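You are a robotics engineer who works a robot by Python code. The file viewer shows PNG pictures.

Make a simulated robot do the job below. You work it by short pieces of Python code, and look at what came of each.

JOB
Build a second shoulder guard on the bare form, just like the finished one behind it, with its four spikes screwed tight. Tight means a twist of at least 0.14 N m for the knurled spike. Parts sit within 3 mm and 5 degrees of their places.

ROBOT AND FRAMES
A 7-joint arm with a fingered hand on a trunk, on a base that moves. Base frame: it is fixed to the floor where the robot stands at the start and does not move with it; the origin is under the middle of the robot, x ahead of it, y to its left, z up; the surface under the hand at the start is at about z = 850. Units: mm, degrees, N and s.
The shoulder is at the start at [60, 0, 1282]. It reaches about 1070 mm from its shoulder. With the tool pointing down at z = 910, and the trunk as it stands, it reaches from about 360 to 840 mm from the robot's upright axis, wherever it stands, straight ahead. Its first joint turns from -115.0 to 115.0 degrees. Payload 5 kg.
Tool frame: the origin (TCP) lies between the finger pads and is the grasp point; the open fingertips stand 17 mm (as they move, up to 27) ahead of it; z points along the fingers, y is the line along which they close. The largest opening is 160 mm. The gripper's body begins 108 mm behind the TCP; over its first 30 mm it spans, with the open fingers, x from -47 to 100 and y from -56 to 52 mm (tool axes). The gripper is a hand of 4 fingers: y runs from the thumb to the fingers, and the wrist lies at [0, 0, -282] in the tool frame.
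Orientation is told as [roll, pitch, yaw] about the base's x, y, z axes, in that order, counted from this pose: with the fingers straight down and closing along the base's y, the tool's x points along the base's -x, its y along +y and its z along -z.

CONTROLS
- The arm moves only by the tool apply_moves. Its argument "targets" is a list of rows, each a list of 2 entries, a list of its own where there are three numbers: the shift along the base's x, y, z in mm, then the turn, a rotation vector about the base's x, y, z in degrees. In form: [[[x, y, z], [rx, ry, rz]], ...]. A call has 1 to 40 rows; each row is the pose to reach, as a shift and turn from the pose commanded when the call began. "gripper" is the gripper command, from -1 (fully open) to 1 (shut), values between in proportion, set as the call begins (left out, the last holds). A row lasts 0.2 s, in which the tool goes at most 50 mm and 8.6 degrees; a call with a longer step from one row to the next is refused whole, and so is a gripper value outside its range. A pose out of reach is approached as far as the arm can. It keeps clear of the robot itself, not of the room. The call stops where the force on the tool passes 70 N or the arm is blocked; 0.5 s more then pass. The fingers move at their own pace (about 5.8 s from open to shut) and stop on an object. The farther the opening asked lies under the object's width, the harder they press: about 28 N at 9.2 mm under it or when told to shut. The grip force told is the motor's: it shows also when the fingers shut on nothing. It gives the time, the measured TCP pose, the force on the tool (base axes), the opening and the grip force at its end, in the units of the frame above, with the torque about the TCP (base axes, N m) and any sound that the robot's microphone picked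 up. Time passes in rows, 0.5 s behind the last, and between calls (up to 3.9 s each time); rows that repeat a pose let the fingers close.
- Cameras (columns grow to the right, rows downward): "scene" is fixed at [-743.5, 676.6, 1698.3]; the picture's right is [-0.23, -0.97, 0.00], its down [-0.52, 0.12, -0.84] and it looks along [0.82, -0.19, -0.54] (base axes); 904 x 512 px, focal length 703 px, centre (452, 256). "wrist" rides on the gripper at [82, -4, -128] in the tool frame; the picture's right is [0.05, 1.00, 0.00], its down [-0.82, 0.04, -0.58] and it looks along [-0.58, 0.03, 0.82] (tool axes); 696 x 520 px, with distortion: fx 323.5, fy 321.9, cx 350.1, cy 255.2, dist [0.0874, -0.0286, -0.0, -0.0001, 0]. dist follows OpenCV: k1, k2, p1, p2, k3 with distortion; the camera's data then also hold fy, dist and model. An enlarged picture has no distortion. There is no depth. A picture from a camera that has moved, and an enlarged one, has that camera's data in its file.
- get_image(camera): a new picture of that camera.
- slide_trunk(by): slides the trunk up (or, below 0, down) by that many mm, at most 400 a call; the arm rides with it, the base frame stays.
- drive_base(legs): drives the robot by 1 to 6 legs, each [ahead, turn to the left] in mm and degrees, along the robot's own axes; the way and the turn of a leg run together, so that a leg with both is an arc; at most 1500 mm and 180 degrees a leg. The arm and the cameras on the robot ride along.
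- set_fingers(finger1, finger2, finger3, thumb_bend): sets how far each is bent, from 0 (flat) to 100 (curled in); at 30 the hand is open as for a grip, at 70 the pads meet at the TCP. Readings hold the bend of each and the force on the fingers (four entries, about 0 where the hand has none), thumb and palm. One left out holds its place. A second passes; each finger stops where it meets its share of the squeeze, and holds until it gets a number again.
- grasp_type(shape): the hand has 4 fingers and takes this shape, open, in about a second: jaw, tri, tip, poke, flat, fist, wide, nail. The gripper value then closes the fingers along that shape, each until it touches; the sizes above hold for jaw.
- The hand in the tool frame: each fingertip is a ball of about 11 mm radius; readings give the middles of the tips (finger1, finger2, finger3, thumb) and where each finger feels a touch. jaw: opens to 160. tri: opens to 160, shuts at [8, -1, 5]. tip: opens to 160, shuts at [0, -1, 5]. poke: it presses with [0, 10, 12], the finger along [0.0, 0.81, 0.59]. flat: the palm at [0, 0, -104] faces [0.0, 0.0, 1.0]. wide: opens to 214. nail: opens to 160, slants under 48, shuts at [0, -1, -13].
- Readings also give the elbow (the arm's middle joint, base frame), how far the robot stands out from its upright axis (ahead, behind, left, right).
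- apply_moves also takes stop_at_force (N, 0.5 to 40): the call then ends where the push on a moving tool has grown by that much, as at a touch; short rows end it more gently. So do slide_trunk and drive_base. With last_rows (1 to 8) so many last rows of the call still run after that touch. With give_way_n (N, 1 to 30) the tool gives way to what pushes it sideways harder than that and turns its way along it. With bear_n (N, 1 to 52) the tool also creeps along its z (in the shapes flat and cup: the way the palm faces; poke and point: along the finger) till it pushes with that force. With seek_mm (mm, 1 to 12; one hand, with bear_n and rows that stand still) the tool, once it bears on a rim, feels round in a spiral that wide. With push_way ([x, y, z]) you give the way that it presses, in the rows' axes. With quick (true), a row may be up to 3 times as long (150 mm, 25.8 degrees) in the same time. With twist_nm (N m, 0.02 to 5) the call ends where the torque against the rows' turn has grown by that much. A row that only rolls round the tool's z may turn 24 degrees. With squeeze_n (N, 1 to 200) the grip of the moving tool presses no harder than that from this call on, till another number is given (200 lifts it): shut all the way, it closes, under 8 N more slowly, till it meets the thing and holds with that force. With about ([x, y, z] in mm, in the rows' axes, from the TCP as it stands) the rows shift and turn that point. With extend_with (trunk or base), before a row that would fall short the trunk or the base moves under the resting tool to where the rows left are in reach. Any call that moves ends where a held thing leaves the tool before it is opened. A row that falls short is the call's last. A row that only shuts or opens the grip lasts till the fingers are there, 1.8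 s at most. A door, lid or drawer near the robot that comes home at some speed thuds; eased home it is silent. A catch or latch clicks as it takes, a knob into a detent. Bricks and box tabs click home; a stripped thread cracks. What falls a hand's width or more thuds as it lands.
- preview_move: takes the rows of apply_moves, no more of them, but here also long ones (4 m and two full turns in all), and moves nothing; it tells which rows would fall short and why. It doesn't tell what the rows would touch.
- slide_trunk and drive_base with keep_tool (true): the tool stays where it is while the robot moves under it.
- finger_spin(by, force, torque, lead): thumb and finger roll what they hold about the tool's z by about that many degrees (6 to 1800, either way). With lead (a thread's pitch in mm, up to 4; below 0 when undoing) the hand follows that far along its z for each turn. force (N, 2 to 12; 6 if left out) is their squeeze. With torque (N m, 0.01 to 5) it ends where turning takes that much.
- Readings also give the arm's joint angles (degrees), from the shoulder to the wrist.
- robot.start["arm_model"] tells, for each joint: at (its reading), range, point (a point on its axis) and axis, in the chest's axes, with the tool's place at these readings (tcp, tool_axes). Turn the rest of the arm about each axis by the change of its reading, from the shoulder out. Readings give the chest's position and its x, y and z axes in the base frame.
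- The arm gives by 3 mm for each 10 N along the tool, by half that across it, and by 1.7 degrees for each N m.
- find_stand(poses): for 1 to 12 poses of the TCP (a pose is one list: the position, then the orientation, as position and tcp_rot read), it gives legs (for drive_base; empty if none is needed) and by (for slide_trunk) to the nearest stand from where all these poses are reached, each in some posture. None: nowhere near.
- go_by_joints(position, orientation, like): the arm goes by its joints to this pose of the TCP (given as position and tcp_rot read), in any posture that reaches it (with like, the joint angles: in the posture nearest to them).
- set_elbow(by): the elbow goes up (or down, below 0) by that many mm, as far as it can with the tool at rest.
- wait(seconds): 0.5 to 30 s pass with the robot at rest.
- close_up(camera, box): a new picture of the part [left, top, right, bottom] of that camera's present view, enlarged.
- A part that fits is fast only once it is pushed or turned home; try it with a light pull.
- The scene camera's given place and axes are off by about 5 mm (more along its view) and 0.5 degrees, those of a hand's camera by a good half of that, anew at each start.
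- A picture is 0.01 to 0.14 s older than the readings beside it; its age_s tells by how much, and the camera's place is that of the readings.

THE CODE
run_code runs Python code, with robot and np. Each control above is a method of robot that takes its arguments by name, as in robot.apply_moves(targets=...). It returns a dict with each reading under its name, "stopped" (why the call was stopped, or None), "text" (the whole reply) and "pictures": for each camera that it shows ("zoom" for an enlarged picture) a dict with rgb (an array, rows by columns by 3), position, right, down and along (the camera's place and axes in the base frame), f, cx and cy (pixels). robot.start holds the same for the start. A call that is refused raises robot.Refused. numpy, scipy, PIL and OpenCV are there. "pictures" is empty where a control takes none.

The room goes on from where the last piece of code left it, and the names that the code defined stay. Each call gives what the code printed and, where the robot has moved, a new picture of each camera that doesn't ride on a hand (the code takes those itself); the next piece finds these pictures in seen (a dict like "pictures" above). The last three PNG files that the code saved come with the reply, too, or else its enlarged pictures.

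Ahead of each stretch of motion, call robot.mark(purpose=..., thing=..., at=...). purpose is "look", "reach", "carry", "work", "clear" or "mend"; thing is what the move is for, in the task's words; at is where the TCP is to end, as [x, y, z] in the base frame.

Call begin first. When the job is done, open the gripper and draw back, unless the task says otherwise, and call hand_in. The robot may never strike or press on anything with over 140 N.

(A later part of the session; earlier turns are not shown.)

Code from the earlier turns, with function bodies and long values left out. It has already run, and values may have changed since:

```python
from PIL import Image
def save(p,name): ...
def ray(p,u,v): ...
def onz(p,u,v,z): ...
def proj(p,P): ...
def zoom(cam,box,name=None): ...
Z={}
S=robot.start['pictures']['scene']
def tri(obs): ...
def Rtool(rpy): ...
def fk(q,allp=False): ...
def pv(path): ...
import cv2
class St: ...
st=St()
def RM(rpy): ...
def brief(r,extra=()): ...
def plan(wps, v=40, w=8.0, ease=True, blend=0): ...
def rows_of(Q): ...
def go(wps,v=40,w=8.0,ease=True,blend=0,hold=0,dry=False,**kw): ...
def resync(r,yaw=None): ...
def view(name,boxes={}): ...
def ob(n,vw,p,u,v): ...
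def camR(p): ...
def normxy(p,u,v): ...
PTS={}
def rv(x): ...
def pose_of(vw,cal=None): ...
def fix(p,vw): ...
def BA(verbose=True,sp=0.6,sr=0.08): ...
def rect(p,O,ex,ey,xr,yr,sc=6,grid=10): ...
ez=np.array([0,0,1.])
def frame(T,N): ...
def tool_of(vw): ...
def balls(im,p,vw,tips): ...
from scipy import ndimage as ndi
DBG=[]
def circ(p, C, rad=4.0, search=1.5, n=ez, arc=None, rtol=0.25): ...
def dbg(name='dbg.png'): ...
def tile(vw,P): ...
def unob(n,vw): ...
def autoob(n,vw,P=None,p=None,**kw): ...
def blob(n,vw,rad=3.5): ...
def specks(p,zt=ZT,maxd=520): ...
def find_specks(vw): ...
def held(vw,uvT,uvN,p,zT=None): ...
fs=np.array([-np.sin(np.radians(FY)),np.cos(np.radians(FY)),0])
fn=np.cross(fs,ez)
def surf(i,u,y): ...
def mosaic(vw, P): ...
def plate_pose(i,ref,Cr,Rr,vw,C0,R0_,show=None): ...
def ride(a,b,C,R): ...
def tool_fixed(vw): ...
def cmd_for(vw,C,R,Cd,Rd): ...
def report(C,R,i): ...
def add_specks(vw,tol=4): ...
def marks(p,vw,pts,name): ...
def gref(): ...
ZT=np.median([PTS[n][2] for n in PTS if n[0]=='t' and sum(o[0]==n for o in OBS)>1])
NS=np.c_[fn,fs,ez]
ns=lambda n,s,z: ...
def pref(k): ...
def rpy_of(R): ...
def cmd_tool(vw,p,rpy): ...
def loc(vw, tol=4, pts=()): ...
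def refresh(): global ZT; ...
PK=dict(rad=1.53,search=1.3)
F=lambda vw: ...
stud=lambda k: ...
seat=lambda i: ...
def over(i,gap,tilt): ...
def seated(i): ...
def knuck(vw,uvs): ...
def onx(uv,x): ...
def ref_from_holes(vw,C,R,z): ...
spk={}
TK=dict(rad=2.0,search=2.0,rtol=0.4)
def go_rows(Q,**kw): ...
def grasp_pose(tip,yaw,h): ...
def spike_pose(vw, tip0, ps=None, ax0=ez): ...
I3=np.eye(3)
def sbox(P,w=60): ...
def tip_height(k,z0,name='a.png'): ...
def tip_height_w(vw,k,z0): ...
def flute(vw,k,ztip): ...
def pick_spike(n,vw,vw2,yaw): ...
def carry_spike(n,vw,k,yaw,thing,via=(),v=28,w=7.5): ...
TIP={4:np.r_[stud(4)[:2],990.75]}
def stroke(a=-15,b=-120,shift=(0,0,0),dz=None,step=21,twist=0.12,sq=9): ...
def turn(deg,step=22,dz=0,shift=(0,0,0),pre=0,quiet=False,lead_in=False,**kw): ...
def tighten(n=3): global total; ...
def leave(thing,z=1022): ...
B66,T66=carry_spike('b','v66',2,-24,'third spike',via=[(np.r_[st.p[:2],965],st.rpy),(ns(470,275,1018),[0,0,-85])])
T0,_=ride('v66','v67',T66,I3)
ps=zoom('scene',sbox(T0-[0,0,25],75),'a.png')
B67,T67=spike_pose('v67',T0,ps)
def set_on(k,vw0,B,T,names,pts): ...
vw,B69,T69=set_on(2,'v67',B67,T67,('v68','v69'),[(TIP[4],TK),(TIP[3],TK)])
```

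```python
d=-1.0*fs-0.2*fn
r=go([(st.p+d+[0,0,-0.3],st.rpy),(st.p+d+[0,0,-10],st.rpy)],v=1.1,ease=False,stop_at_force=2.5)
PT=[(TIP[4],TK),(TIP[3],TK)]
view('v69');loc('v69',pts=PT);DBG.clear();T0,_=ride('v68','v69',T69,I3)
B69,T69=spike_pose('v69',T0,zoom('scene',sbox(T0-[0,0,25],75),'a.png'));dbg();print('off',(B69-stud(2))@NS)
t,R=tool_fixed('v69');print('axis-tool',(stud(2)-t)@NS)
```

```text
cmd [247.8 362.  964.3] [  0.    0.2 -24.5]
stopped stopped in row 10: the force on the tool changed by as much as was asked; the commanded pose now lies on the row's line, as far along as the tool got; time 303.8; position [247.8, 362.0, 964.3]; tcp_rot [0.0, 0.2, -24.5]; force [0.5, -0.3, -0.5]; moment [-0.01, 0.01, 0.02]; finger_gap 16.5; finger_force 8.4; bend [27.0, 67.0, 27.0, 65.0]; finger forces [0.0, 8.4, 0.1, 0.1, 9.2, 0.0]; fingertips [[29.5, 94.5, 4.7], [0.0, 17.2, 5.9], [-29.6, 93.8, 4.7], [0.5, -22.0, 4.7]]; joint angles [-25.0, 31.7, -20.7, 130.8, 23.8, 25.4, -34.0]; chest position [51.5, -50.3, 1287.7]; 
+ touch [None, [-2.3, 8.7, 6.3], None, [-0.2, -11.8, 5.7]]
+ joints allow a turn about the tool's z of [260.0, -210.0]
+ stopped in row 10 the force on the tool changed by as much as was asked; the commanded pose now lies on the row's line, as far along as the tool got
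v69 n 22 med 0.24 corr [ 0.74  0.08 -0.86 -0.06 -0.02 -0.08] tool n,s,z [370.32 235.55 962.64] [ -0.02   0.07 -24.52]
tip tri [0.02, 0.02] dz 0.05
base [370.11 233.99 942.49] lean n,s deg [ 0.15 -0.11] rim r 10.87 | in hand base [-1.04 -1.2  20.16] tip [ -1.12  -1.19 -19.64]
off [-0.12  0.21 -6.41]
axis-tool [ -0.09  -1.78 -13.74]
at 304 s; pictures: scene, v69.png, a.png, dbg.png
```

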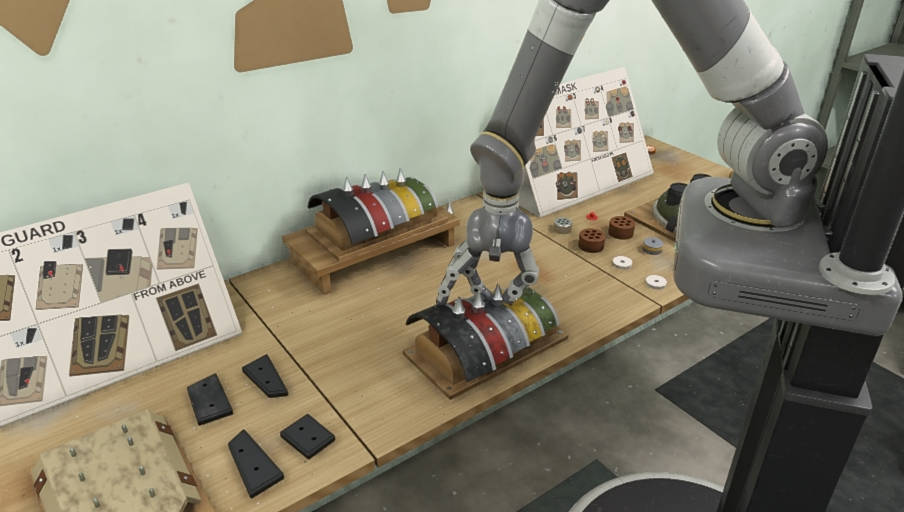

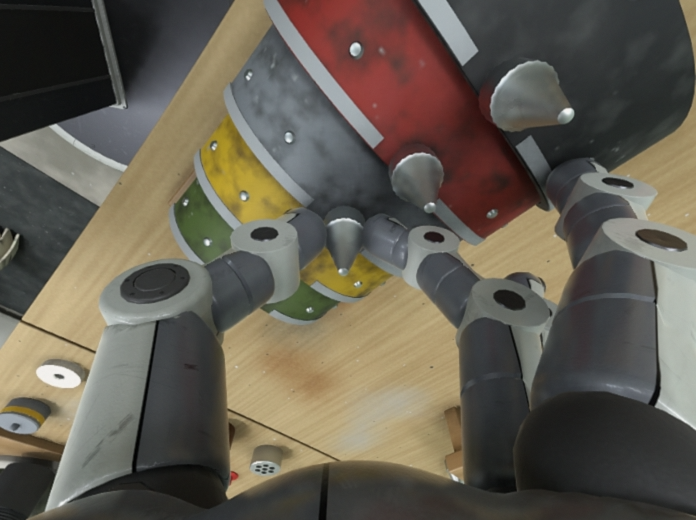

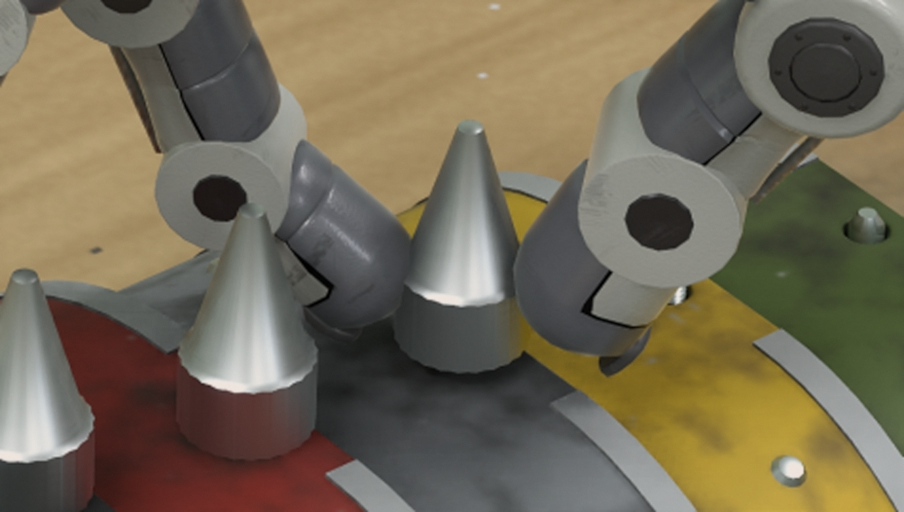

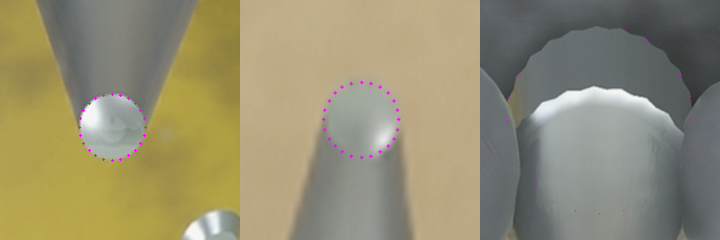

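```python
robot.mark(purpose='work',thing='third spike',at=[249,360,960])
y0=st.rpy[2];r=turn(-120-y0,step=20,dz=-0.1,shift=1.3*fn-1.7*fs,twist_nm=0.15,quiet=True);total=y0+120
for i in range(3):
    if r['stopped']: break
    r=stroke(shift=-1.0*fn if i==0 else (0,0,0));total+=105
def check(vw,k,z0,pts):
    view(vw);loc(vw,pts=pts);tip_height_w(vw,k,z0);DBG.clear();print(total,'expected',round(z0,2))
    t,R=tool_fixed(vw);print('axis-tool',(stud(k)-t)@NS,'tool over plate',t[2]-seat(k)-6)
check('v70',2,T69[2]-total/360,PT)
```

```text
t 305.2 [248.6, 361.2, 964.1] -119.9 F [3.7, 0.4, -1.6] Mz 0.0 gap 16.5 [0.1, 9.7, 0.0, 0.0, 5.9, 0.0]
t 307.9 [248.1, 361.9, 962.9] -14.3 F [-0.4, 0.2, -0.4] Mz 0.02 gap 28.3 [0.1, 0.0, 0.0, 0.1, 0.1, 0.0]
t 310.5 [248.5, 360.4, 962.4] -120.3 F [3.6, -1.3, 0.0] Mz 0.0 gap 16.9 [0.0, 8.9, 0.0, 0.0, 5.4, 0.0]
t 312.8 [246.8, 358.5, 963.2] -14.7 F [0.4, 0.7, 0.7] Mz 0.01 gap 27.0 [0.0, 0.0, 0.1, 0.1, 0.0, 0.0]
t 315.1 [249.0, 361.1, 964.5] -120.3 F [2.3, -0.3, 0.6] Mz 0.03 gap 15.4 [0.1, 8.8, 0.0, 0.0, 6.9, 0.1]
t 317.4 [247.0, 361.4, 963.5] -14.6 F [0.4, 1.1, -0.3] Mz -0.03 gap 27.6 [0.1, 0.0, 0.0, 0.0, 0.1, 0.1]
t 319.7 [247.3, 360.2, 962.9] -120.4 F [2.2, 0.7, -0.4] Mz 0.01 gap 16.8 [0.1, 9.1, 0.0, 0.0, 7.0, 0.0]
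v70 n 9 med 0.24 corr [ 0.48  1.01 -1.58 -0.12 -0.03  0.42] tool n,s,z [369.73 234.37 963.02] [  -0.04    0.28 -120.04]
wrist: tip z 981.37, base over plate 3.53, side miss 0.17
410.5 expected 981.15
axis-tool [  0.5   -0.6  -14.12] tool over plate 24.971514587764545
at 320 s; pictures: scene, v70.png
```

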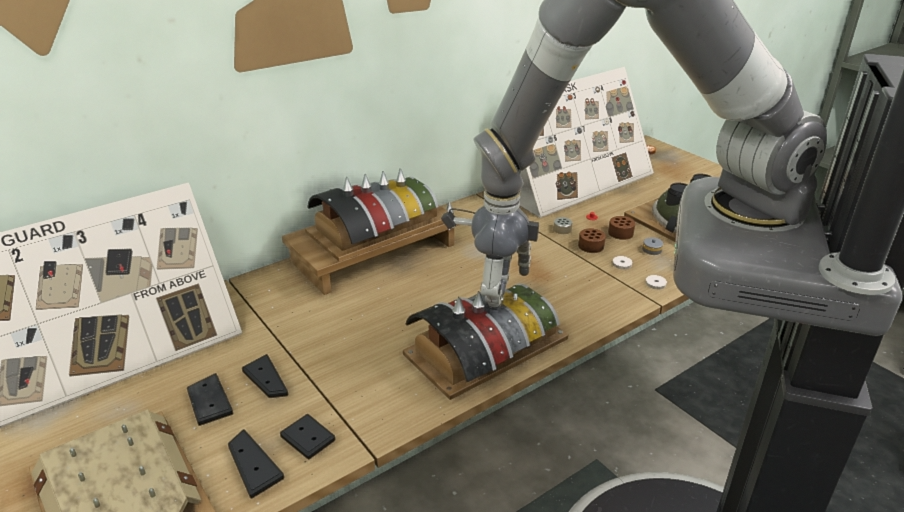

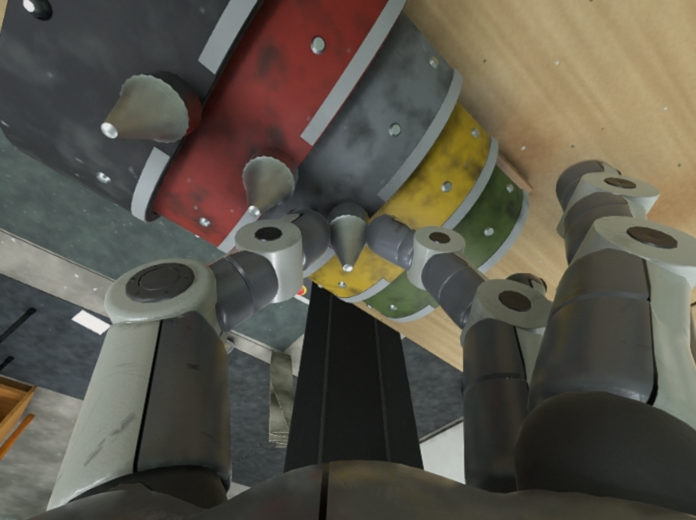

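```python
for i in range(9):
    r=stroke(shift=(0.4*fn-0.4*fs-0.9*ez) if i==0 else (0,0,0))
    if r['stopped']: break
    total+=105
check('v71',2,T69[2]-total/360,PT)
```

```text
t 322.0 [247.7, 361.3, 962.3] -14.6 F [0.3, -0.6, 0.7] Mz -0.01 gap 27.6 [0.0, 0.1, 0.0, 0.0, 0.1, 0.1]
t 324.2 [248.3, 361.5, 961.3] -120.2 F [1.4, 1.7, -0.1] Mz 0.03 gap 18.7 [0.0, 7.0, 0.1, 0.0, 6.6, 0.1]
t 326.5 [247.1, 360.1, 961.1] -14.5 F [-0.6, -0.8, -0.6] Mz 0.0 gap 27.0 [0.0, 0.0, 0.0, 0.1, 0.0, 0.1]
t 328.8 [248.2, 360.8, 962.0] -120.3 F [2.4, -0.2, 0.1] Mz 0.0 gap 17.4 [0.0, 8.7, 0.0, 0.1, 6.2, 0.0]
t 331.1 [247.6, 359.7, 962.2] -14.5 F [-0.7, -0.2, 0.1] Mz -0.01 gap 26.9 [0.1, 0.0, 0.1, 0.1, 0.0, 0.0]
t 333.3 [248.0, 361.1, 962.5] -120.5 F [2.1, -0.7, 0.2] Mz 0.01 gap 17.3 [0.1, 8.1, 0.0, 0.0, 5.6, 0.0]
t 335.6 [247.0, 359.2, 961.6] -14.3 F [0.8, 0.4, 0.6] Mz -0.04 gap 28.0 [0.1, 0.1, 0.1, 0.1, 0.0, 0.1]
t 338.0 [248.0, 360.2, 961.0] -120.1 F [0.7, 0.9, 0.1] Mz -0.01 gap 18.1 [0.1, 7.9, 0.0, 0.1, 7.4, 0.0]
t 340.3 [246.9, 361.1, 961.3] -14.3 F [0.4, 0.3, -0.6] Mz 0.01 gap 25.7 [0.0, 0.1, 0.1, 0.1, 0.0, 0.1]
t 342.7 [248.8, 361.2, 959.9] -120.2 F [1.4, -0.4, 0.0] Mz 0.03 gap 15.3 [0.0, 9.4, 0.0, 0.1, 7.9, 0.0]
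t 345.4 [248.6, 361.3, 962.8] -14.7 F [0.3, 0.7, 0.2] Mz 0.0 gap 27.8 [0.1, 0.0, 0.0, 0.1, 0.1, 0.0]
t 348.0 [248.3, 361.7, 960.5] -120.0 F [0.8, -0.4, 2.9] Mz 0.02 gap 16.4 [0.0, 8.8, 0.0, 0.1, 8.3, 0.1]
t 350.5 [247.7, 360.7, 960.2] -14.7 F [-0.6, 0.3, 0.2] Mz 0.02 gap 26.2 [0.1, 0.0, 0.1, 0.0, 0.0, 0.0]
t 352.8 [249.6, 359.3, 960.0] -120.3 F [0.4, 0.9, 0.6] Mz -0.02 gap 18.7 [0.0, 6.4, 0.1, 0.0, 7.3, 0.0]
t 355.1 [245.5, 361.5, 958.6] -14.6 F [0.3, -0.3, 0.5] Mz 0.01 gap 26.9 [0.0, 0.0, 0.0, 0.0, 0.1, 0.1]
t 357.4 [249.9, 360.6, 959.1] -120.2 F [0.1, 1.9, 1.0] Mz 0.05 gap 18.7 [0.0, 7.8, 0.1, 0.0, 7.7, 0.1]
t 359.7 [247.5, 360.1, 960.4] -14.6 F [-0.7, 0.1, -0.4] Mz 0.0 gap 26.8 [0.1, 0.0, 0.0, 0.0, 0.0, 0.0]
t 362.1 [247.6, 359.9, 960.3] -119.9 F [3.5, -2.4, -0.1] Mz 0.06 gap 14.8 [0.1, 10.2, 0.0, 0.0, 5.9, 0.0]
v71 n 8 med 0.25 corr [ 1.03  0.61  0.16 -0.05  0.04 -0.11] tool n,s,z [369.66 233.97 959.32] [   0.29   -0.09 -120.19]
wrist: tip z 978.74, base over plate 0.90, side miss 0.23
1355.5 expected 978.52
axis-tool [  0.57  -0.19 -10.42] tool over plate 21.275299303367888
at 362 s; pictures: scene, v71.png
```

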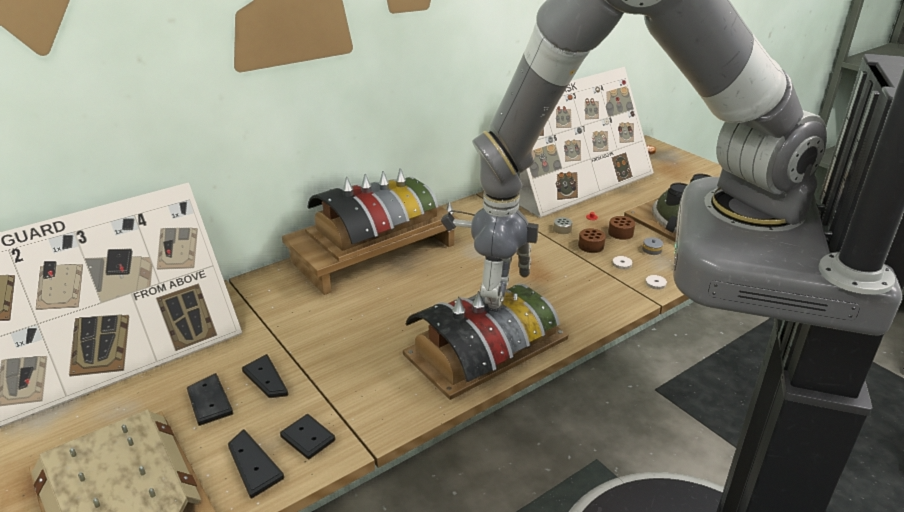

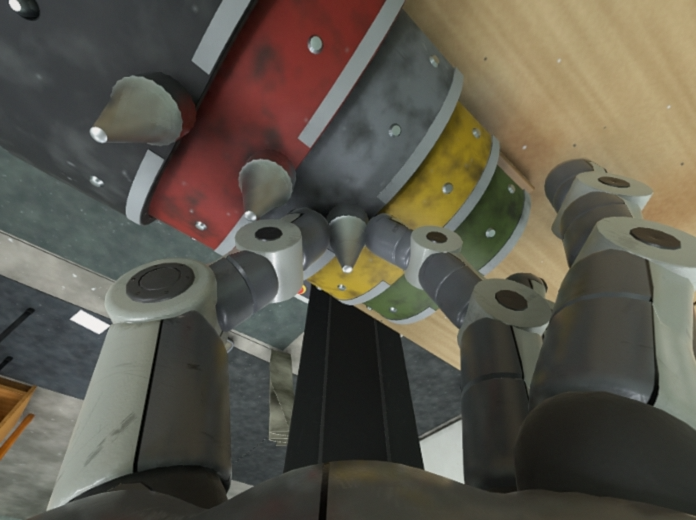

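```python
r=tighten(3)
check('v72',2,978.3,PT);flute('v72',2,978.3);zoom('wrist',[250,150,450,300],'b.png');
```

```text
t 364.6 [247.9, 360.1, 960.5] -14.5 F [0.6, 0.2, -0.6] Mz 0.01 gap 27.1 [0.0, 0.0, 0.0, 0.0, 0.0, 0.1]
t 368.5 [248.1, 360.4, 959.1] -120.0 F [0.5, 0.0, 1.7] Mz -0.01 gap 17.8 [0.0, 14.7, 0.1, 0.0, 13.4, 0.1]
t 370.9 [247.2, 361.1, 959.9] -14.3 F [-0.5, 0.4, -0.8] Mz 0.04 gap 27.0 [0.0, 0.1, 0.1, 0.0, 0.0, 0.1]
t 375.0 [248.4, 359.8, 959.1] -119.6 F [2.1, 0.6, 1.6] Mz 0.2 gap 16.9 [0.0, 13.8, 0.1, 0.0, 13.1, 0.0]
total 1565.5
v72 n 9 med 0.35 corr [ 0.2   0.78  1.14 -0.1   0.04 -0.09] tool n,s,z [370.09 233.49 960.01] [  -0.11    0.15 -119.79]
wrist: tip z 978.49, base over plate 0.64, side miss 0.02
1565.5 expected 978.3
axis-tool [  0.14   0.28 -11.11] tool over plate 21.967908996335836
v72 flutes 23 amp 0.05 phase (mod 15) 4.1
at 375 s; pictures: scene, v72.png, b.png
```

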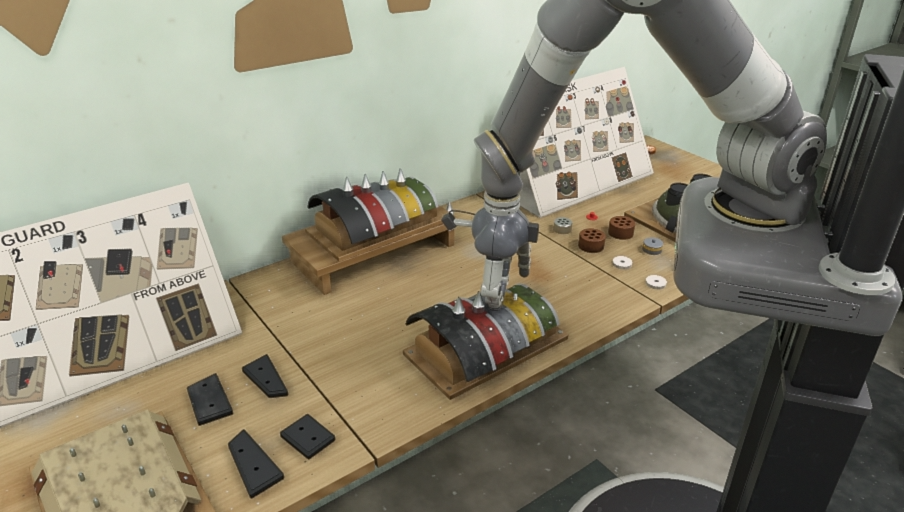

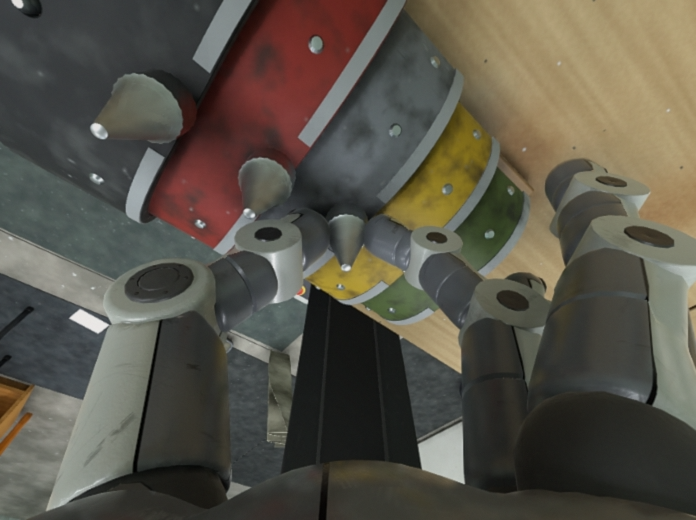

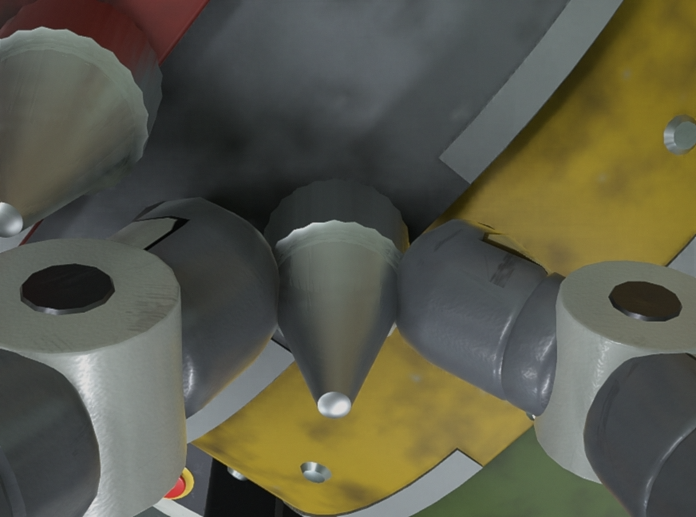

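```python
r=turn(-3.5,step=1.75,twist_nm=0.07)
check('v73',2,978.3,PT);flute('v73',2,978.3)
# plan for the far spike
p10=tile('v10',ns(818,15,888));X0=onz(fix(Z['sr'],'S'),446,94,888.0)
uv,_=circ(p10,X0,rad=2.0,search=3,n=-ray(p10,348,260)[1],rtol=0.5);DBG.clear();marks(p10,'v10',dict(tip=X0,base=np.r_[X0[:2],ZT]),'a.png');print(X0,X0@NS)
spk['d']=X0
for yaw in (113,90,70,50,23,-247,-220,-67):
    wp=[(np.r_[st.p[:2],1022],st.rpy),(ns(600,30,1020),[0,0,(yaw+st.rpy[2])/2]),(ns(760,10,990),[0,0,yaw]),(np.r_[X0[:2],915],[0,0,yaw]),(np.r_[X0[:2],868],[0,0,yaw])]
    rows=rows_of(np.array([np.r_[a,b] for a,b in wp]));print(yaw,robot.preview_move(targets=rows)['text'].split('\n')[0])
```

```text
stopped None; time 375.6; position [248.5, 359.5, 959.6]; tcp_rot [-0.1, 0.4, -122.7]; force [1.5, 1.5, -0.1]; moment [0.05, 0.01, 0.19]; finger_gap 16.7; finger_force 16.2; bend [27.0, 67.0, 27.0, 66.0]; finger forces [0.0, 14.0, 0.0, 0.1, 12.8, 0.0]; fingertips [[30.0, 94.7, 4.3], [0.1, 17.8, 6.0], [-30.0, 94.4, 5.4], [0.2, -19.9, 3.0]]; joint angles [-47.0, 40.4, -45.6, 131.3, 50.4, 37.4, 36.0]; chest position [52.2, -48.6, 1286.4]; 
+ touch [None, [-1.5, 9.9, 7.3], None, [1.9, -10.9, 6.8]]
+ joints allow a turn about the tool's z of [160.0, -310.0]
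v73 n 8 med 0.28 corr [ 0.83  0.89 -0.81 -0.04  0.02  0.64] tool n,s,z [369.96 233.32 960.29] [  -0.1     0.27 -122.12]
wrist: tip z 978.53, base over plate 0.68, side miss 0.01
1565.5 expected 978.3
axis-tool [  0.27   0.46 -11.39] tool over plate 22.243327079039545
v73 flutes 23 amp 0.051 phase (mod 15) 1.9
tip 395.9 264.4; base 425.3 155.8; [749.14 334.49 888.  ] [820.3   14.33 888.  ]
113 would fall short: row 4, 5 (row 4: joint 7 at its end (1 is at the shoulder); short by 71.0 mm and 0.0 degrees; another posture of the arm reaches the last pose; with extend_with the robot looks for a place from which the rows are in reach)
90 every row is in reach
70 every row is in reach
50 every row is in reach
23 every row is in reach
-247 every row is in reach
-220 every row is in reach
-67 every row is in reach
at 376 s; pictures: scene, v73.png, a.png
```

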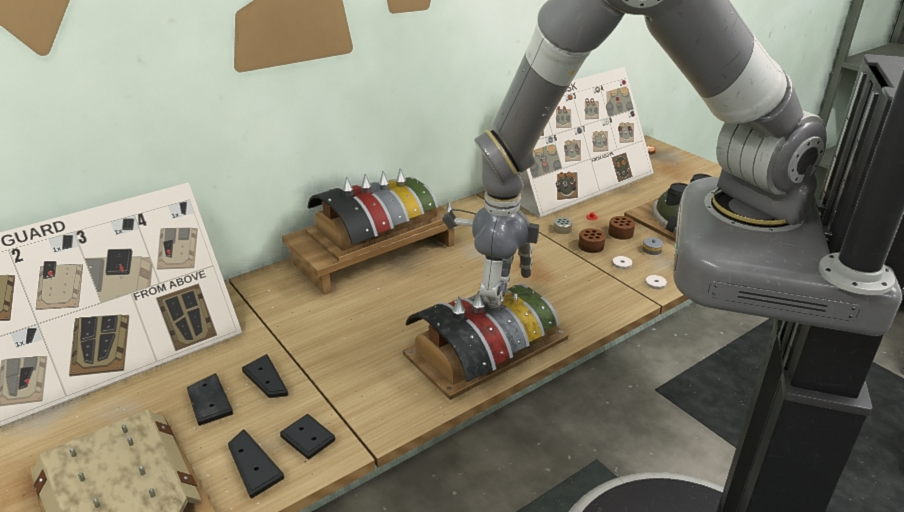

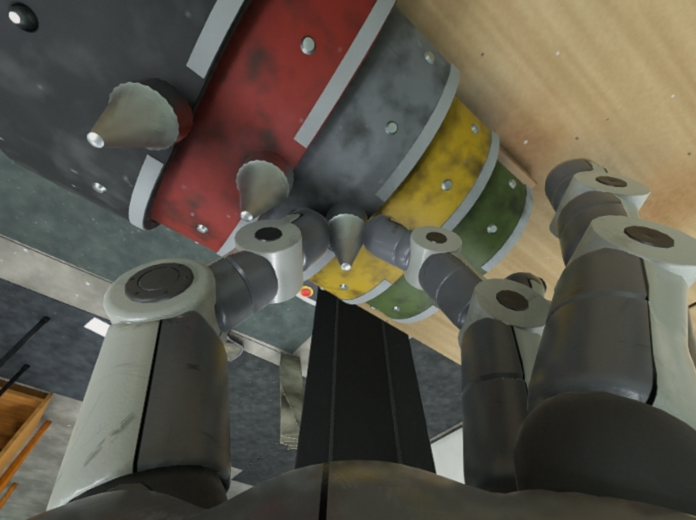

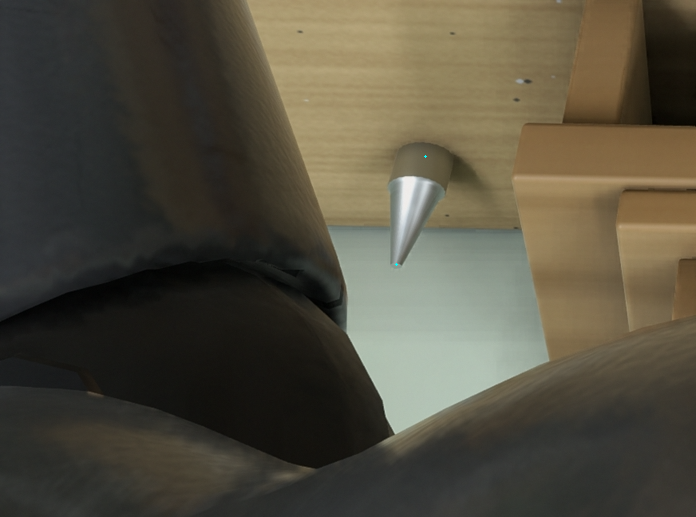

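```python
TIP[2]=np.r_[stud(2)[:2],978.45]
Z['card']=zoom('scene',[440,80,620,230],'a.png')
X,e=tri([(fix(S,'S'),540,216),(F('v0'),404,231),(F('v1'),93,230)]);print('card foot',X@NS,e)
# camera housing in the tool's x-z plane, from a scene picture taken across it
t,R=tool_fixed('v45');im1=rect(fix(Z['tip2'],'S'),t,-R[:,0],ez,(-130,70),(-25,180),sc=4)
t,R=tool_fixed('v0');im2=rect(fix(Z['hand'],'S'),t,-R[:,1],ez,(-115,115),(-25,180),sc=4)
Image.fromarray(np.hstack([im1,im2])).save('b.png')
# the wall's foot, seen steeply from the yellow plate's grip
p=tile('v14',ns(875,505,848));Image.fromarray(rect(p,ns(875,505,ZT),-fs,fn,(-60,60),(-30,30),sc=7)).save('c.png')
knuck('v55',[(236,233),(118,290),(0,0),(0,0)]);knuck('v57',[(266,234),(153,282),(0,0),(0,0)]);knuck('v23',[(123,230),(73,303),(598,180),(665,240)])
```

```text
card foot [ 677.49 -159.03  855.49] [0.43, 1.13, 1.05]
v55 42.3 tip 125.2 thDIP,thPIP,fDIP,fPIP [[-44.3, -15.3], [-59.9, -60.4], [-2222.8, 2616.3], [-2168.2, 2548.9]]
v57 17.7 tip 111.1 thDIP,thPIP,fDIP,fPIP [[-32.7, -15.0], [-53.1, -56.8], [-2222.8, 2616.3], [-2168.2, 2548.9]]
v23 144.4 tip 83.3 thDIP,thPIP,fDIP,fPIP [[-85.3, -16.9], [-67.3, -65.5], [84.5, -17.4], [74.3, -58.3]]
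at 376 s; pictures: a.png, b.png, c.png
```

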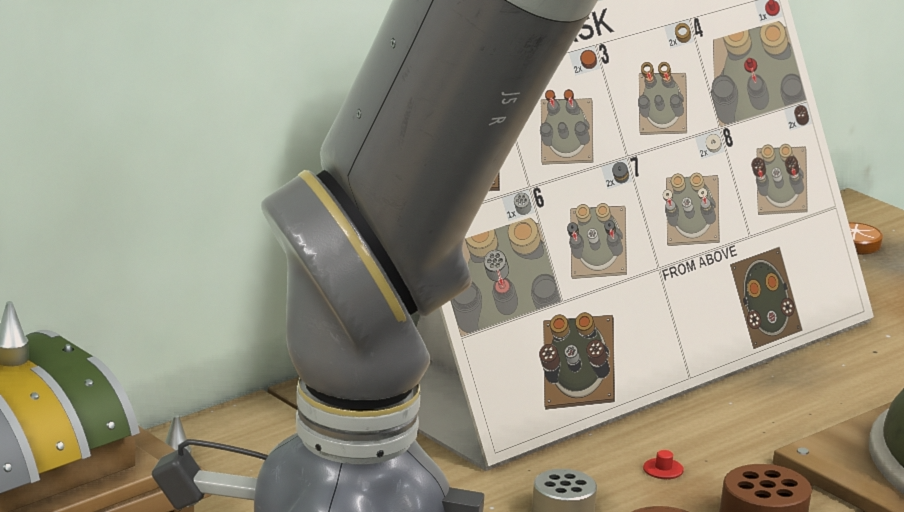

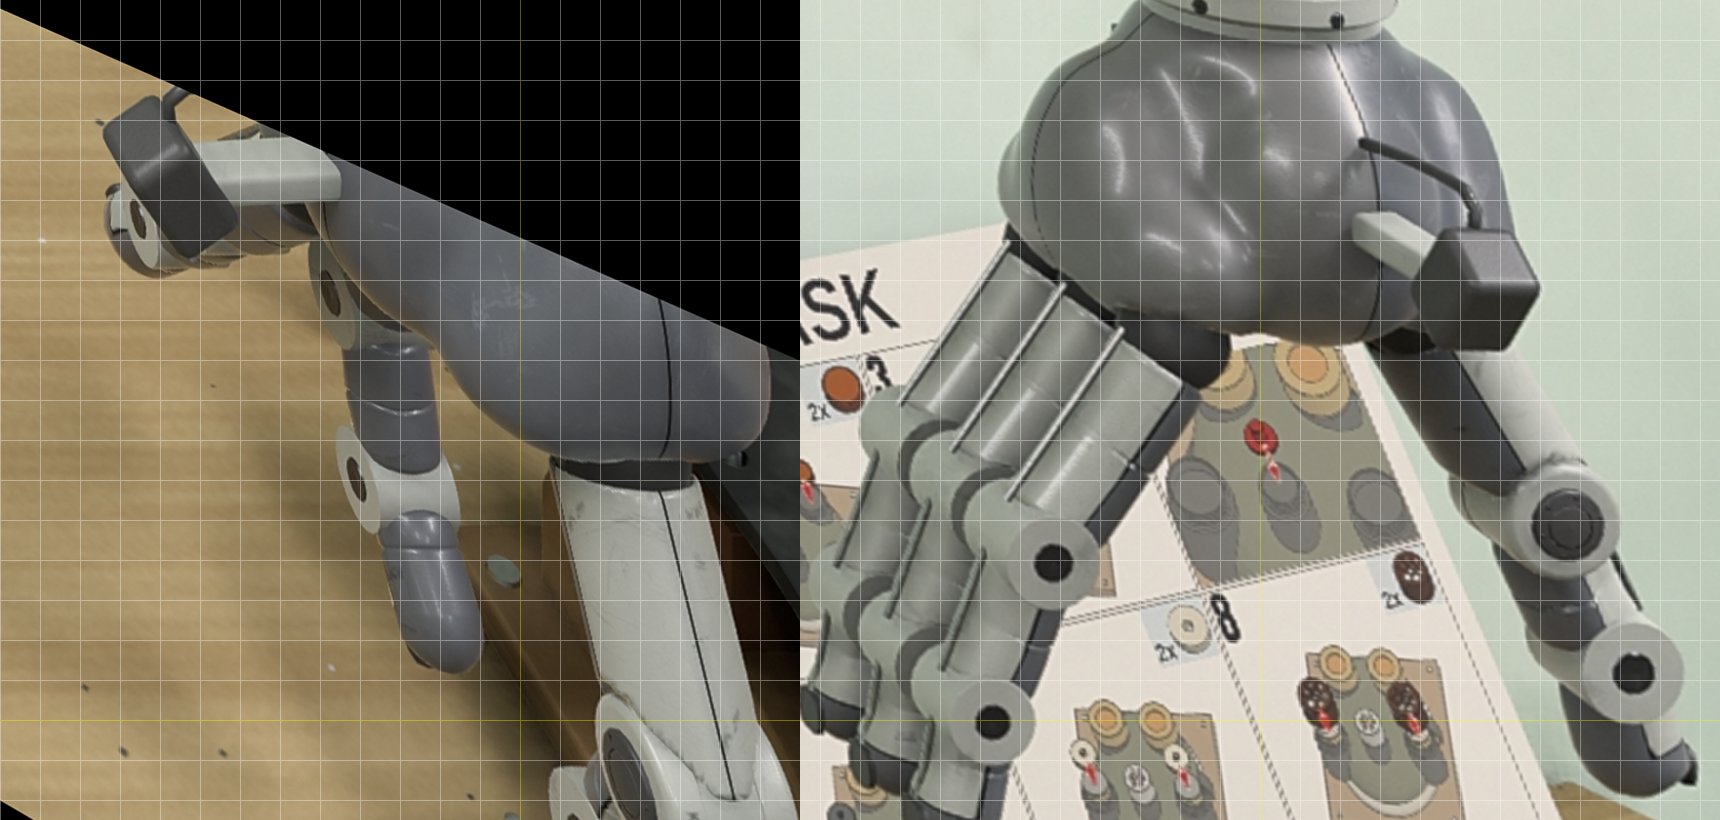

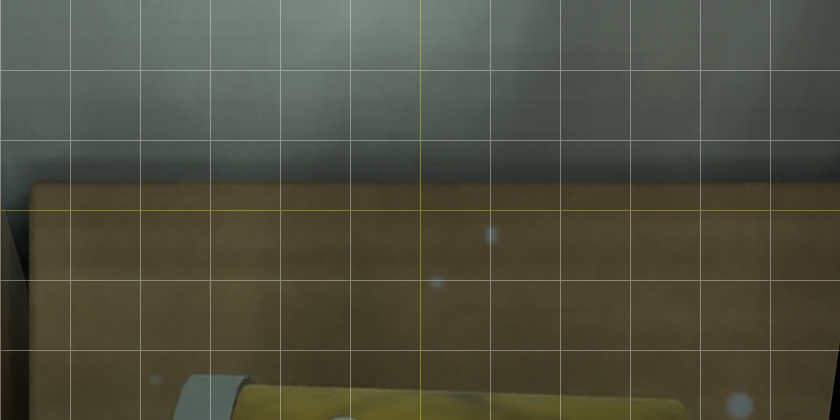

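```python
Z['wall']=zoom('scene',[190,140,330,280]);zw=fix(Z['wall'],'S')
def wall_img(src,n,sr,zr):
    Sg,Zg=np.meshgrid(np.arange(*sr,-.5),np.arange(*zr,-.5));P=np.stack([n+0*Sg,Sg,Zg],-1)@NS.T
    if isinstance(src,str): im=mosaic(src,P)
    else:
        uv=proj(src,P.reshape(-1,3)).reshape(Sg.shape+(2,)).astype(np.float32);im=cv2.remap(src['rgb'],uv[...,0],uv[...,1],cv2.INTER_LINEAR).astype(float)
    g=np.log(im.mean(-1)+5);return (ndi.gaussian_filter(g,4)-ndi.gaussian_filter(g,16))[20:-20,20:-20]
def sweep(a,b,sr,zr):
    out=[]
    for n in range(870,935,4):
        A,B=wall_img(a,n,sr,zr),wall_img(b,n,sr,zr);out.append((n,round(float(np.corrcoef(A.ravel(),B.ravel())[0,1]),2)))
    print(out);n=max(out,key=lambda x:x[1])[0]
    return np.hstack([np.clip(128+x/x.std()*45,0,255) for x in (wall_img(a,n,sr,zr),wall_img(b,n,sr,zr))]).astype(np.uint8)
Image.fromarray(sweep('v13',zw,(560,455),(975,865))).save('a.png')
Image.fromarray(sweep('v13','v14',(555,455),(950,865))).save('b.png')
```

```text
[(870, 0.64), (874, 0.66), (878, 0.68), (882, 0.69), (886, 0.69), (890, 0.68), (894, 0.64), (898, 0.6), (902, 0.55), (906, 0.47), (910, 0.42), (914, 0.34), (918, 0.22), (922, 0.15), (926, 0.14), (930, 0.17), (934, 0.2)]
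[(870, 0.35), (874, 0.33), (878, 0.31), (882, 0.28), (886, 0.23), (890, 0.17), (894, 0.12), (898, 0.09), (902, 0.09), (906, 0.1), (910, 0.1), (914, 0.09), (918, 0.07), (922, 0.04), (926, 0.01), (930, 0.05), (934, 0.11)]
at 376 s; pictures: a.png, b.png
```

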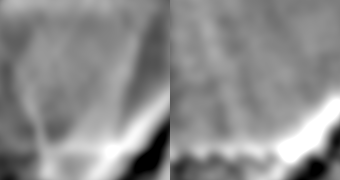

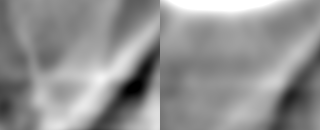

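```python
leave('third spike')
dd=spk['d'];robot.mark(purpose='reach',thing='fourth spike',at=[float(x) for x in ns(803,14.3,869)])
wp=[(ns(640,35,1020),[0,0,-215]),(ns(770,14.3,995),[0,0,-247]),(ns(783,14.3,917),[0,0,-247])]
Q=go(wp,v=34,blend=35,dry=True)
assert 'every row' in robot.preview_move(targets=rows_of(Q))['text']
r=go(wp,v=34,blend=35,gripper=-0.26)
```

```text
cmd [ 249.27  360.34 1022.  ] [   0.     0.2 -121.5]
stopped None; time 378.1; position [246.9, 360.7, 1023.1]; tcp_rot [-0.1, 0.0, -121.7]; force [-0.5, -0.2, -0.7]; moment [-0.01, 0.01, 0.04]; finger_gap 30.4; finger_force 0.1; bend [2.0, 63.0, 2.0, 62.0]; finger forces [0.0, 0.1, 0.1, 0.0, 0.0, 0.0]; fingertips [[30.2, 123.4, -15.2], [0.1, 25.4, 6.1], [-30.8, 125.0, -15.3], [-0.1, -28.4, 4.9]]; joint angles [-55.4, 33.4, -55.7, 131.4, 35.8, 44.4, 43.7]; chest position [52.0, -48.8, 1286.4]; 
+ joints allow a turn about the tool's z of [190.0, -300.0]
20 every row is in reach
fingertips at the last pose, as now bent (base frame): [[611.0, 243.0, 932.0], [690.0, 310.0, 911.0], [586.0, 298.0, 932.0], [739.0, 331.0, 912.0]]
cmd [714.83 319.85 917.  ] [   0.    0. -247.]
stopped None; time 382.6; position [714.1, 320.9, 918.2]; tcp_rot [0.2, 0.0, 113.3]; force [0.3, -0.2, -0.1]; moment [0.02, -0.01, 0.0]; finger_gap 98.3; finger_force 0.0; bend [2.0, 45.0, 2.0, 46.0]; finger forces [0.0, 0.0, 0.1, 0.1, 0.0, 0.0]; fingertips [[30.2, 123.4, -15.2], [-0.3, 60.8, 7.3], [-30.8, 125.0, -15.3], [0.5, -62.2, 4.0]]; joint angles [4.1, 85.2, -67.8, 61.0, 49.0, 87.3, 128.7]; chest position [50.9, -48.4, 1285.8]; 
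+ joints allow a turn about the tool's z of [50.0, -350.0]
at 383 s; pictures: scene
```

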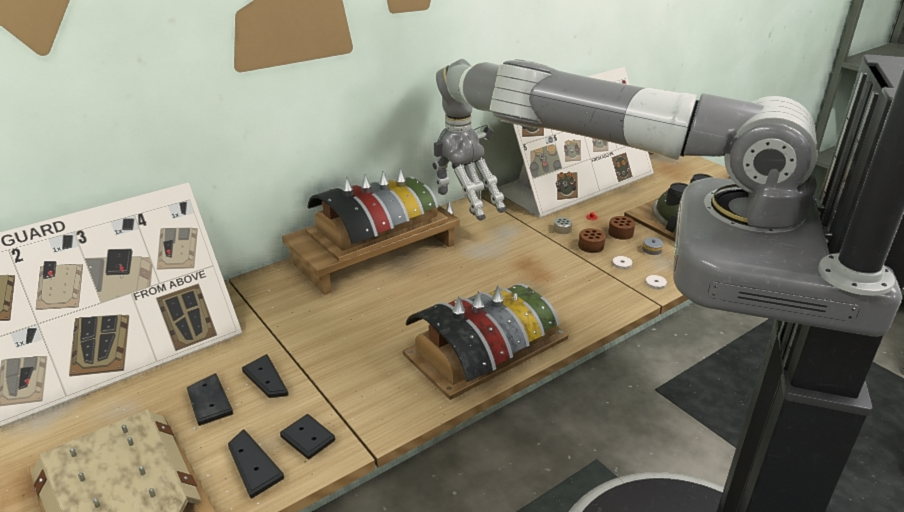

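```python
view('v74');loc('v74');p=tile('v74',spk['d']);uv,_=circ(p,spk['d'],rad=2.0,search=3.5,rtol=0.3);X=onz(p,*uv,888.1);print('spike',X@NS);dbg()
t,R=tool_fixed('v74');print('in tool',R.T@(X-t),'elbow',r['elbow'])
zoom('scene',[400,100,580,260],'a.png');
```

```text
v74 n 5 med 0.11 corr [-0.47  0.   -0.17 -0.07  0.02 -0.01] tool n,s,z [782.32  16.34 916.98] [  0.23  -0.09 113.21]
spike [820.51  14.25 888.1 ]
in tool [  2.23 -38.29  28.72] elbow [332.8, 300.4, 1299.6]
at 383 s; pictures: v74.png, dbg.png, a.png
```

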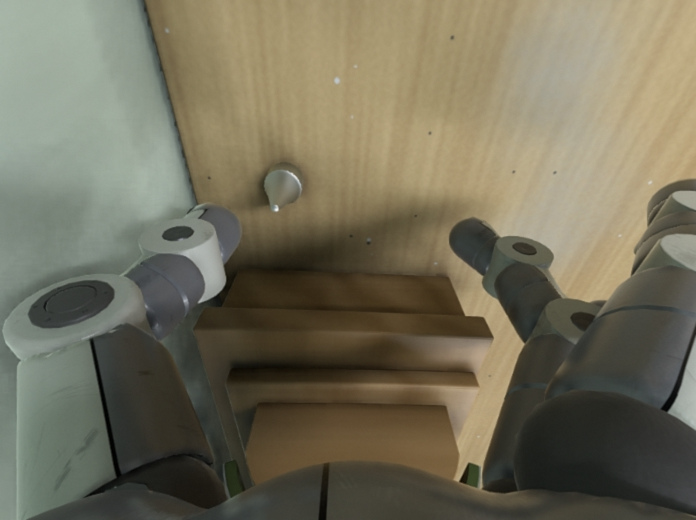

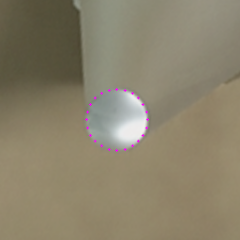

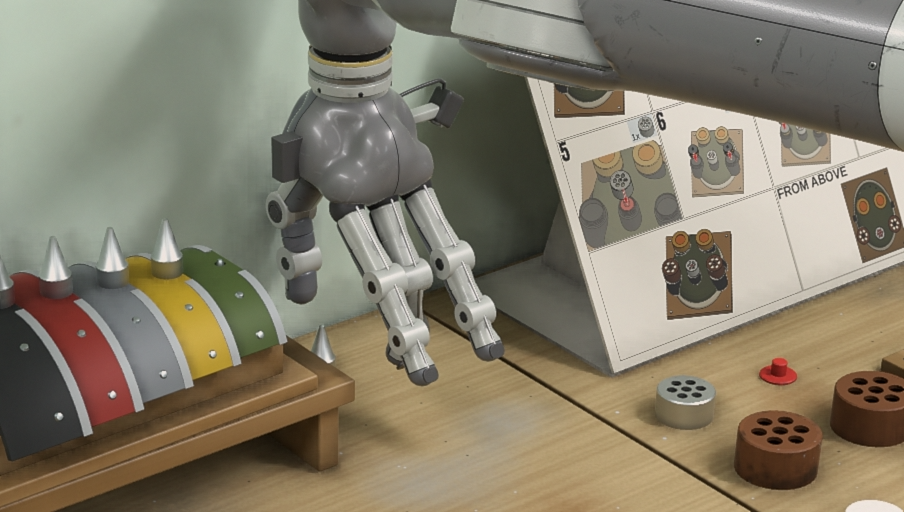

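```python
spk['d']=X
tg=cmd_tool('v74',ns(787.5,14.25,ZT+22.3),[0,0,-247])
r=go([(tg[0]+[0,0,28],tg[1]),tg],v=5,ease=False,blend=8,hold=1,stop_at_force=5)
def spike_rel(vw,X0):
    view(vw);loc(vw);p=tile(vw,X0);uv,_=circ(p,X0,rad=2.0,search=3.5,rtol=0.3);X=onz(p,*uv,888.1);dbg()
    t,R=tool_fixed(vw);L=R.T@(X-t);print('spike',X@NS,'in tool',L,'height',t[2]-ZT);return X,L,t,R
X,L,t,R=spike_rel('v75',spk['d'])
```

```text
cmd [720.41 319.96 870.53] [  -0.23    0.09 -247.21]
stopped None; time 385.2; position [719.6, 318.6, 870.3]; tcp_rot [-0.2, 0.4, 112.9]; force [-0.5, -0.5, -1.2]; moment [-0.02, 0.03, -0.01]; finger_gap 98.3; finger_force 0.1; bend [2.0, 45.0, 2.0, 46.0]; finger forces [0.0, 0.1, 0.0, 0.0, 0.0, 0.0]; fingertips [[30.2, 123.4, -15.2], [-0.3, 60.8, 7.3], [-30.8, 125.0, -15.3], [0.5, -62.2, 4.0]]; joint angles [6.1, 89.4, -66.3, 57.3, 52.0, 83.4, 131.6]; chest position [50.9, -48.4, 1285.8]; 
+ joints allow a turn about the tool's z of [40.0, -340.0]
v75 n 2 med 0.05 corr [-0.01 -0.19  0.13 -0.01  0.03 -0.01] tool n,s,z [787.34  11.47 869.53] [ -0.14   0.2  112.78]
spike [820.53  14.27 888.1 ] in tool [ -2.9  -33.22 -18.5 ] height 21.322228375328223
at 385 s; pictures: scene, v75.png, dbg.png
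```

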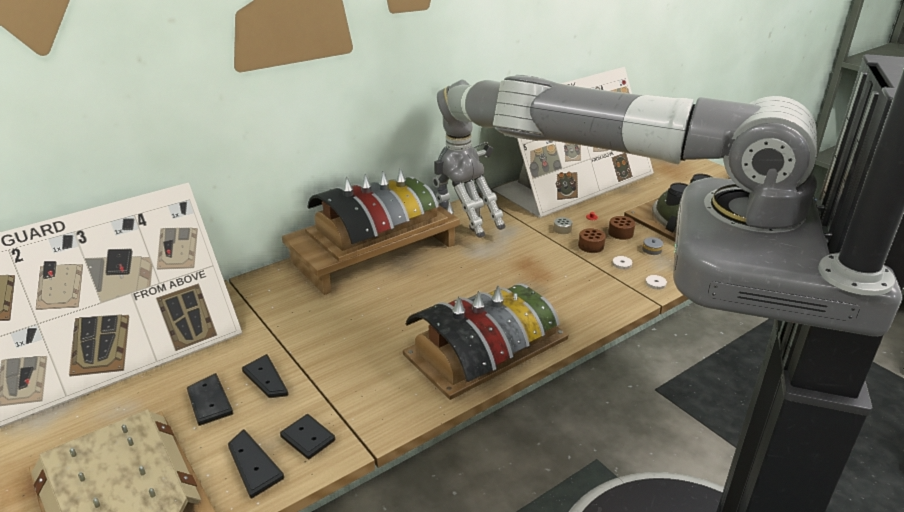

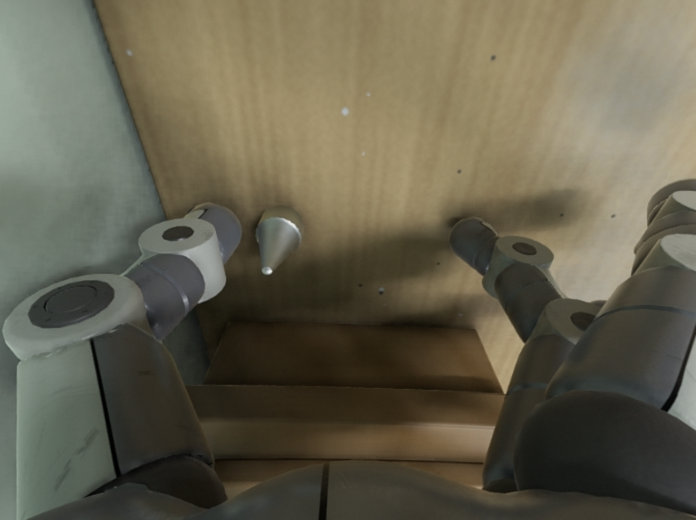

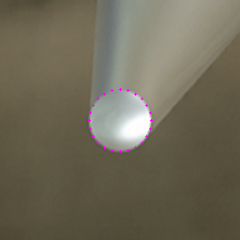

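```python
Q=[np.r_[st.p+2.8*fs+k*fn,st.rpy] for k in (1.5,2.2,3,3.8,4.7,5.7,6.7,7.8,9,10)]
r=go_rows(Q,gripper=0.47,squeeze_n=9,stop_at_force=6)
view('v76');loc('v76');t,R=tool_fixed('v76');X0=t+R@[0,r['fingertips'][3][1]+22.7,0];X0[2]=888.1
X,L,t,R=spike_rel('v76',X0)
```

```text
cmd [728.52 326.46 870.53] [  -0.23    0.09 -247.21]
stopped None; time 387.5; position [727.6, 325.9, 868.5]; tcp_rot [-0.1, 0.4, 112.9]; force [0.3, 0.1, -0.3]; moment [-0.02, -0.02, 0.02]; finger_gap 41.4; finger_force 0.2; bend [2.0, 59.0, 2.0, 59.0]; finger forces [0.1, 0.0, 0.0, 0.0, 0.0, 0.1]; fingertips [[30.3, 125.1, -15.4], [-0.1, 32.4, 7.3], [-29.8, 123.6, -14.5], [-0.4, -33.6, 4.2]]; joint angles [7.6, 90.2, -66.6, 53.3, 51.1, 84.3, 133.6]; chest position [50.9, -48.3, 1285.8]; 
+ joints allow a turn about the tool's z of [40.0, -340.0]
v76 n 1 med 0.02 corr [-0.03 -0.04 -0.   -0.01  0.    0.  ] tool n,s,z [797.37  15.33 868.93] [ -0.1    0.18 112.75]
v76 n 1 med 0.02 corr [-0.03 -0.04 -0.   -0.01  0.    0.  ] tool n,s,z [797.37  15.33 868.93] [ -0.1    0.18 112.75]
spike [806.62  14.28 888.1 ] in tool [  1.06  -9.29 -19.15] height 20.726998775342054
at 388 s; pictures: scene, v76.png, dbg.png
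```

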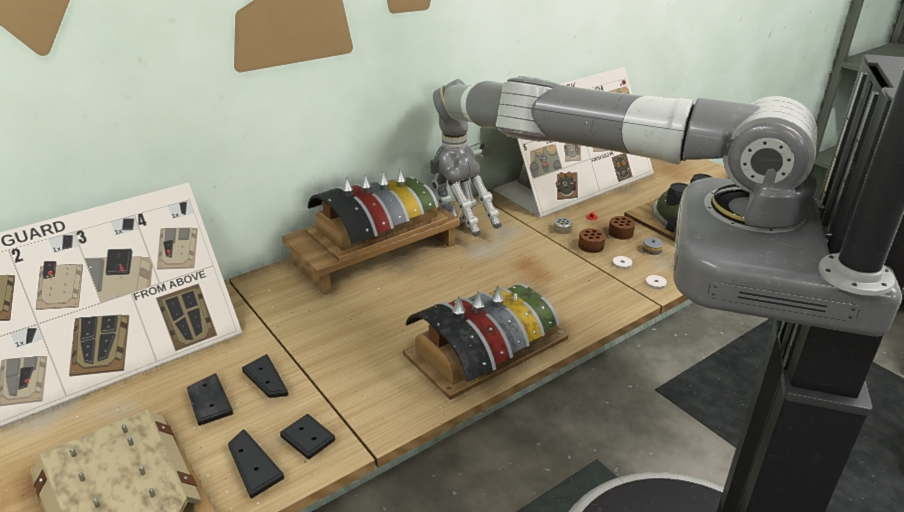

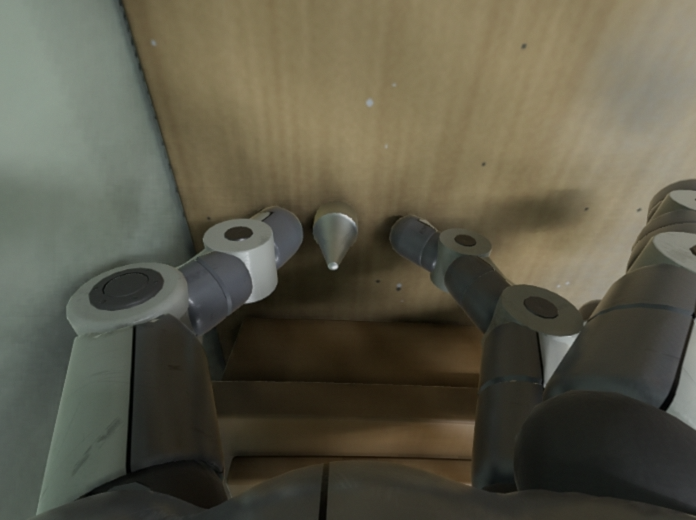

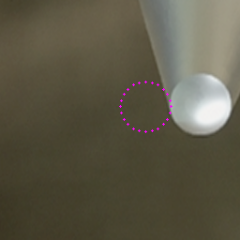

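```python
X,L,t,R=spike_rel('v76',X-3.7*fn);spk['d']=X
d=R[:,0]*L[0]+R[:,1]*(L[1]+0.8);d[2]=-0.3;print(d@NS);assert np.linalg.norm(d)<7
Q=[np.r_[st.p+d*k,st.rpy] for k in (0.4,0.75,1,1,1,1,1)]
r=go_rows(Q,gripper=1,squeeze_n=9)
view('v77')
```

```text
v76 n 1 med 0.02 corr [-0.03 -0.04 -0.   -0.01  0.    0.  ] tool n,s,z [797.37  15.33 868.93] [ -0.1    0.18 112.75]
spike [802.99  13.95 888.1 ] in tool [  1.41  -5.66 -19.15] height 20.726642959046785
[ 4.85 -1.44 -0.3 ]
cmd [733.54 327.03 870.23] [  -0.23    0.09 -247.21]
stopped None; time 389.4; position [732.6, 328.2, 870.5]; tcp_rot [-0.2, 0.4, 112.9]; force [-0.6, 0.4, 1.0]; moment [0.01, -0.04, 0.0]; finger_gap 15.9; finger_force 8.7; bend [13.0, 67.0, 14.0, 65.0]; finger forces [0.0, 7.9, 0.0, 0.0, 7.6, 0.0]; fingertips [[30.3, 111.3, -3.9], [0.0, 16.5, 6.0], [-29.8, 110.7, -4.4], [0.4, -22.3, 3.7]]; joint angles [8.6, 90.6, -66.8, 51.3, 50.8, 84.8, 134.3]; chest position [50.9, -48.4, 1285.8]; 
+ mean force [-0.06, 0.02, 0.4]
+ touch [None, [-0.7, 7.9, 6.7], None, [-0.1, -12.3, 7.5]]
+ joints allow a turn about the tool's z of [40.0, -340.0]
at 389 s; pictures: scene, v76.png, dbg.png, v77.png
```

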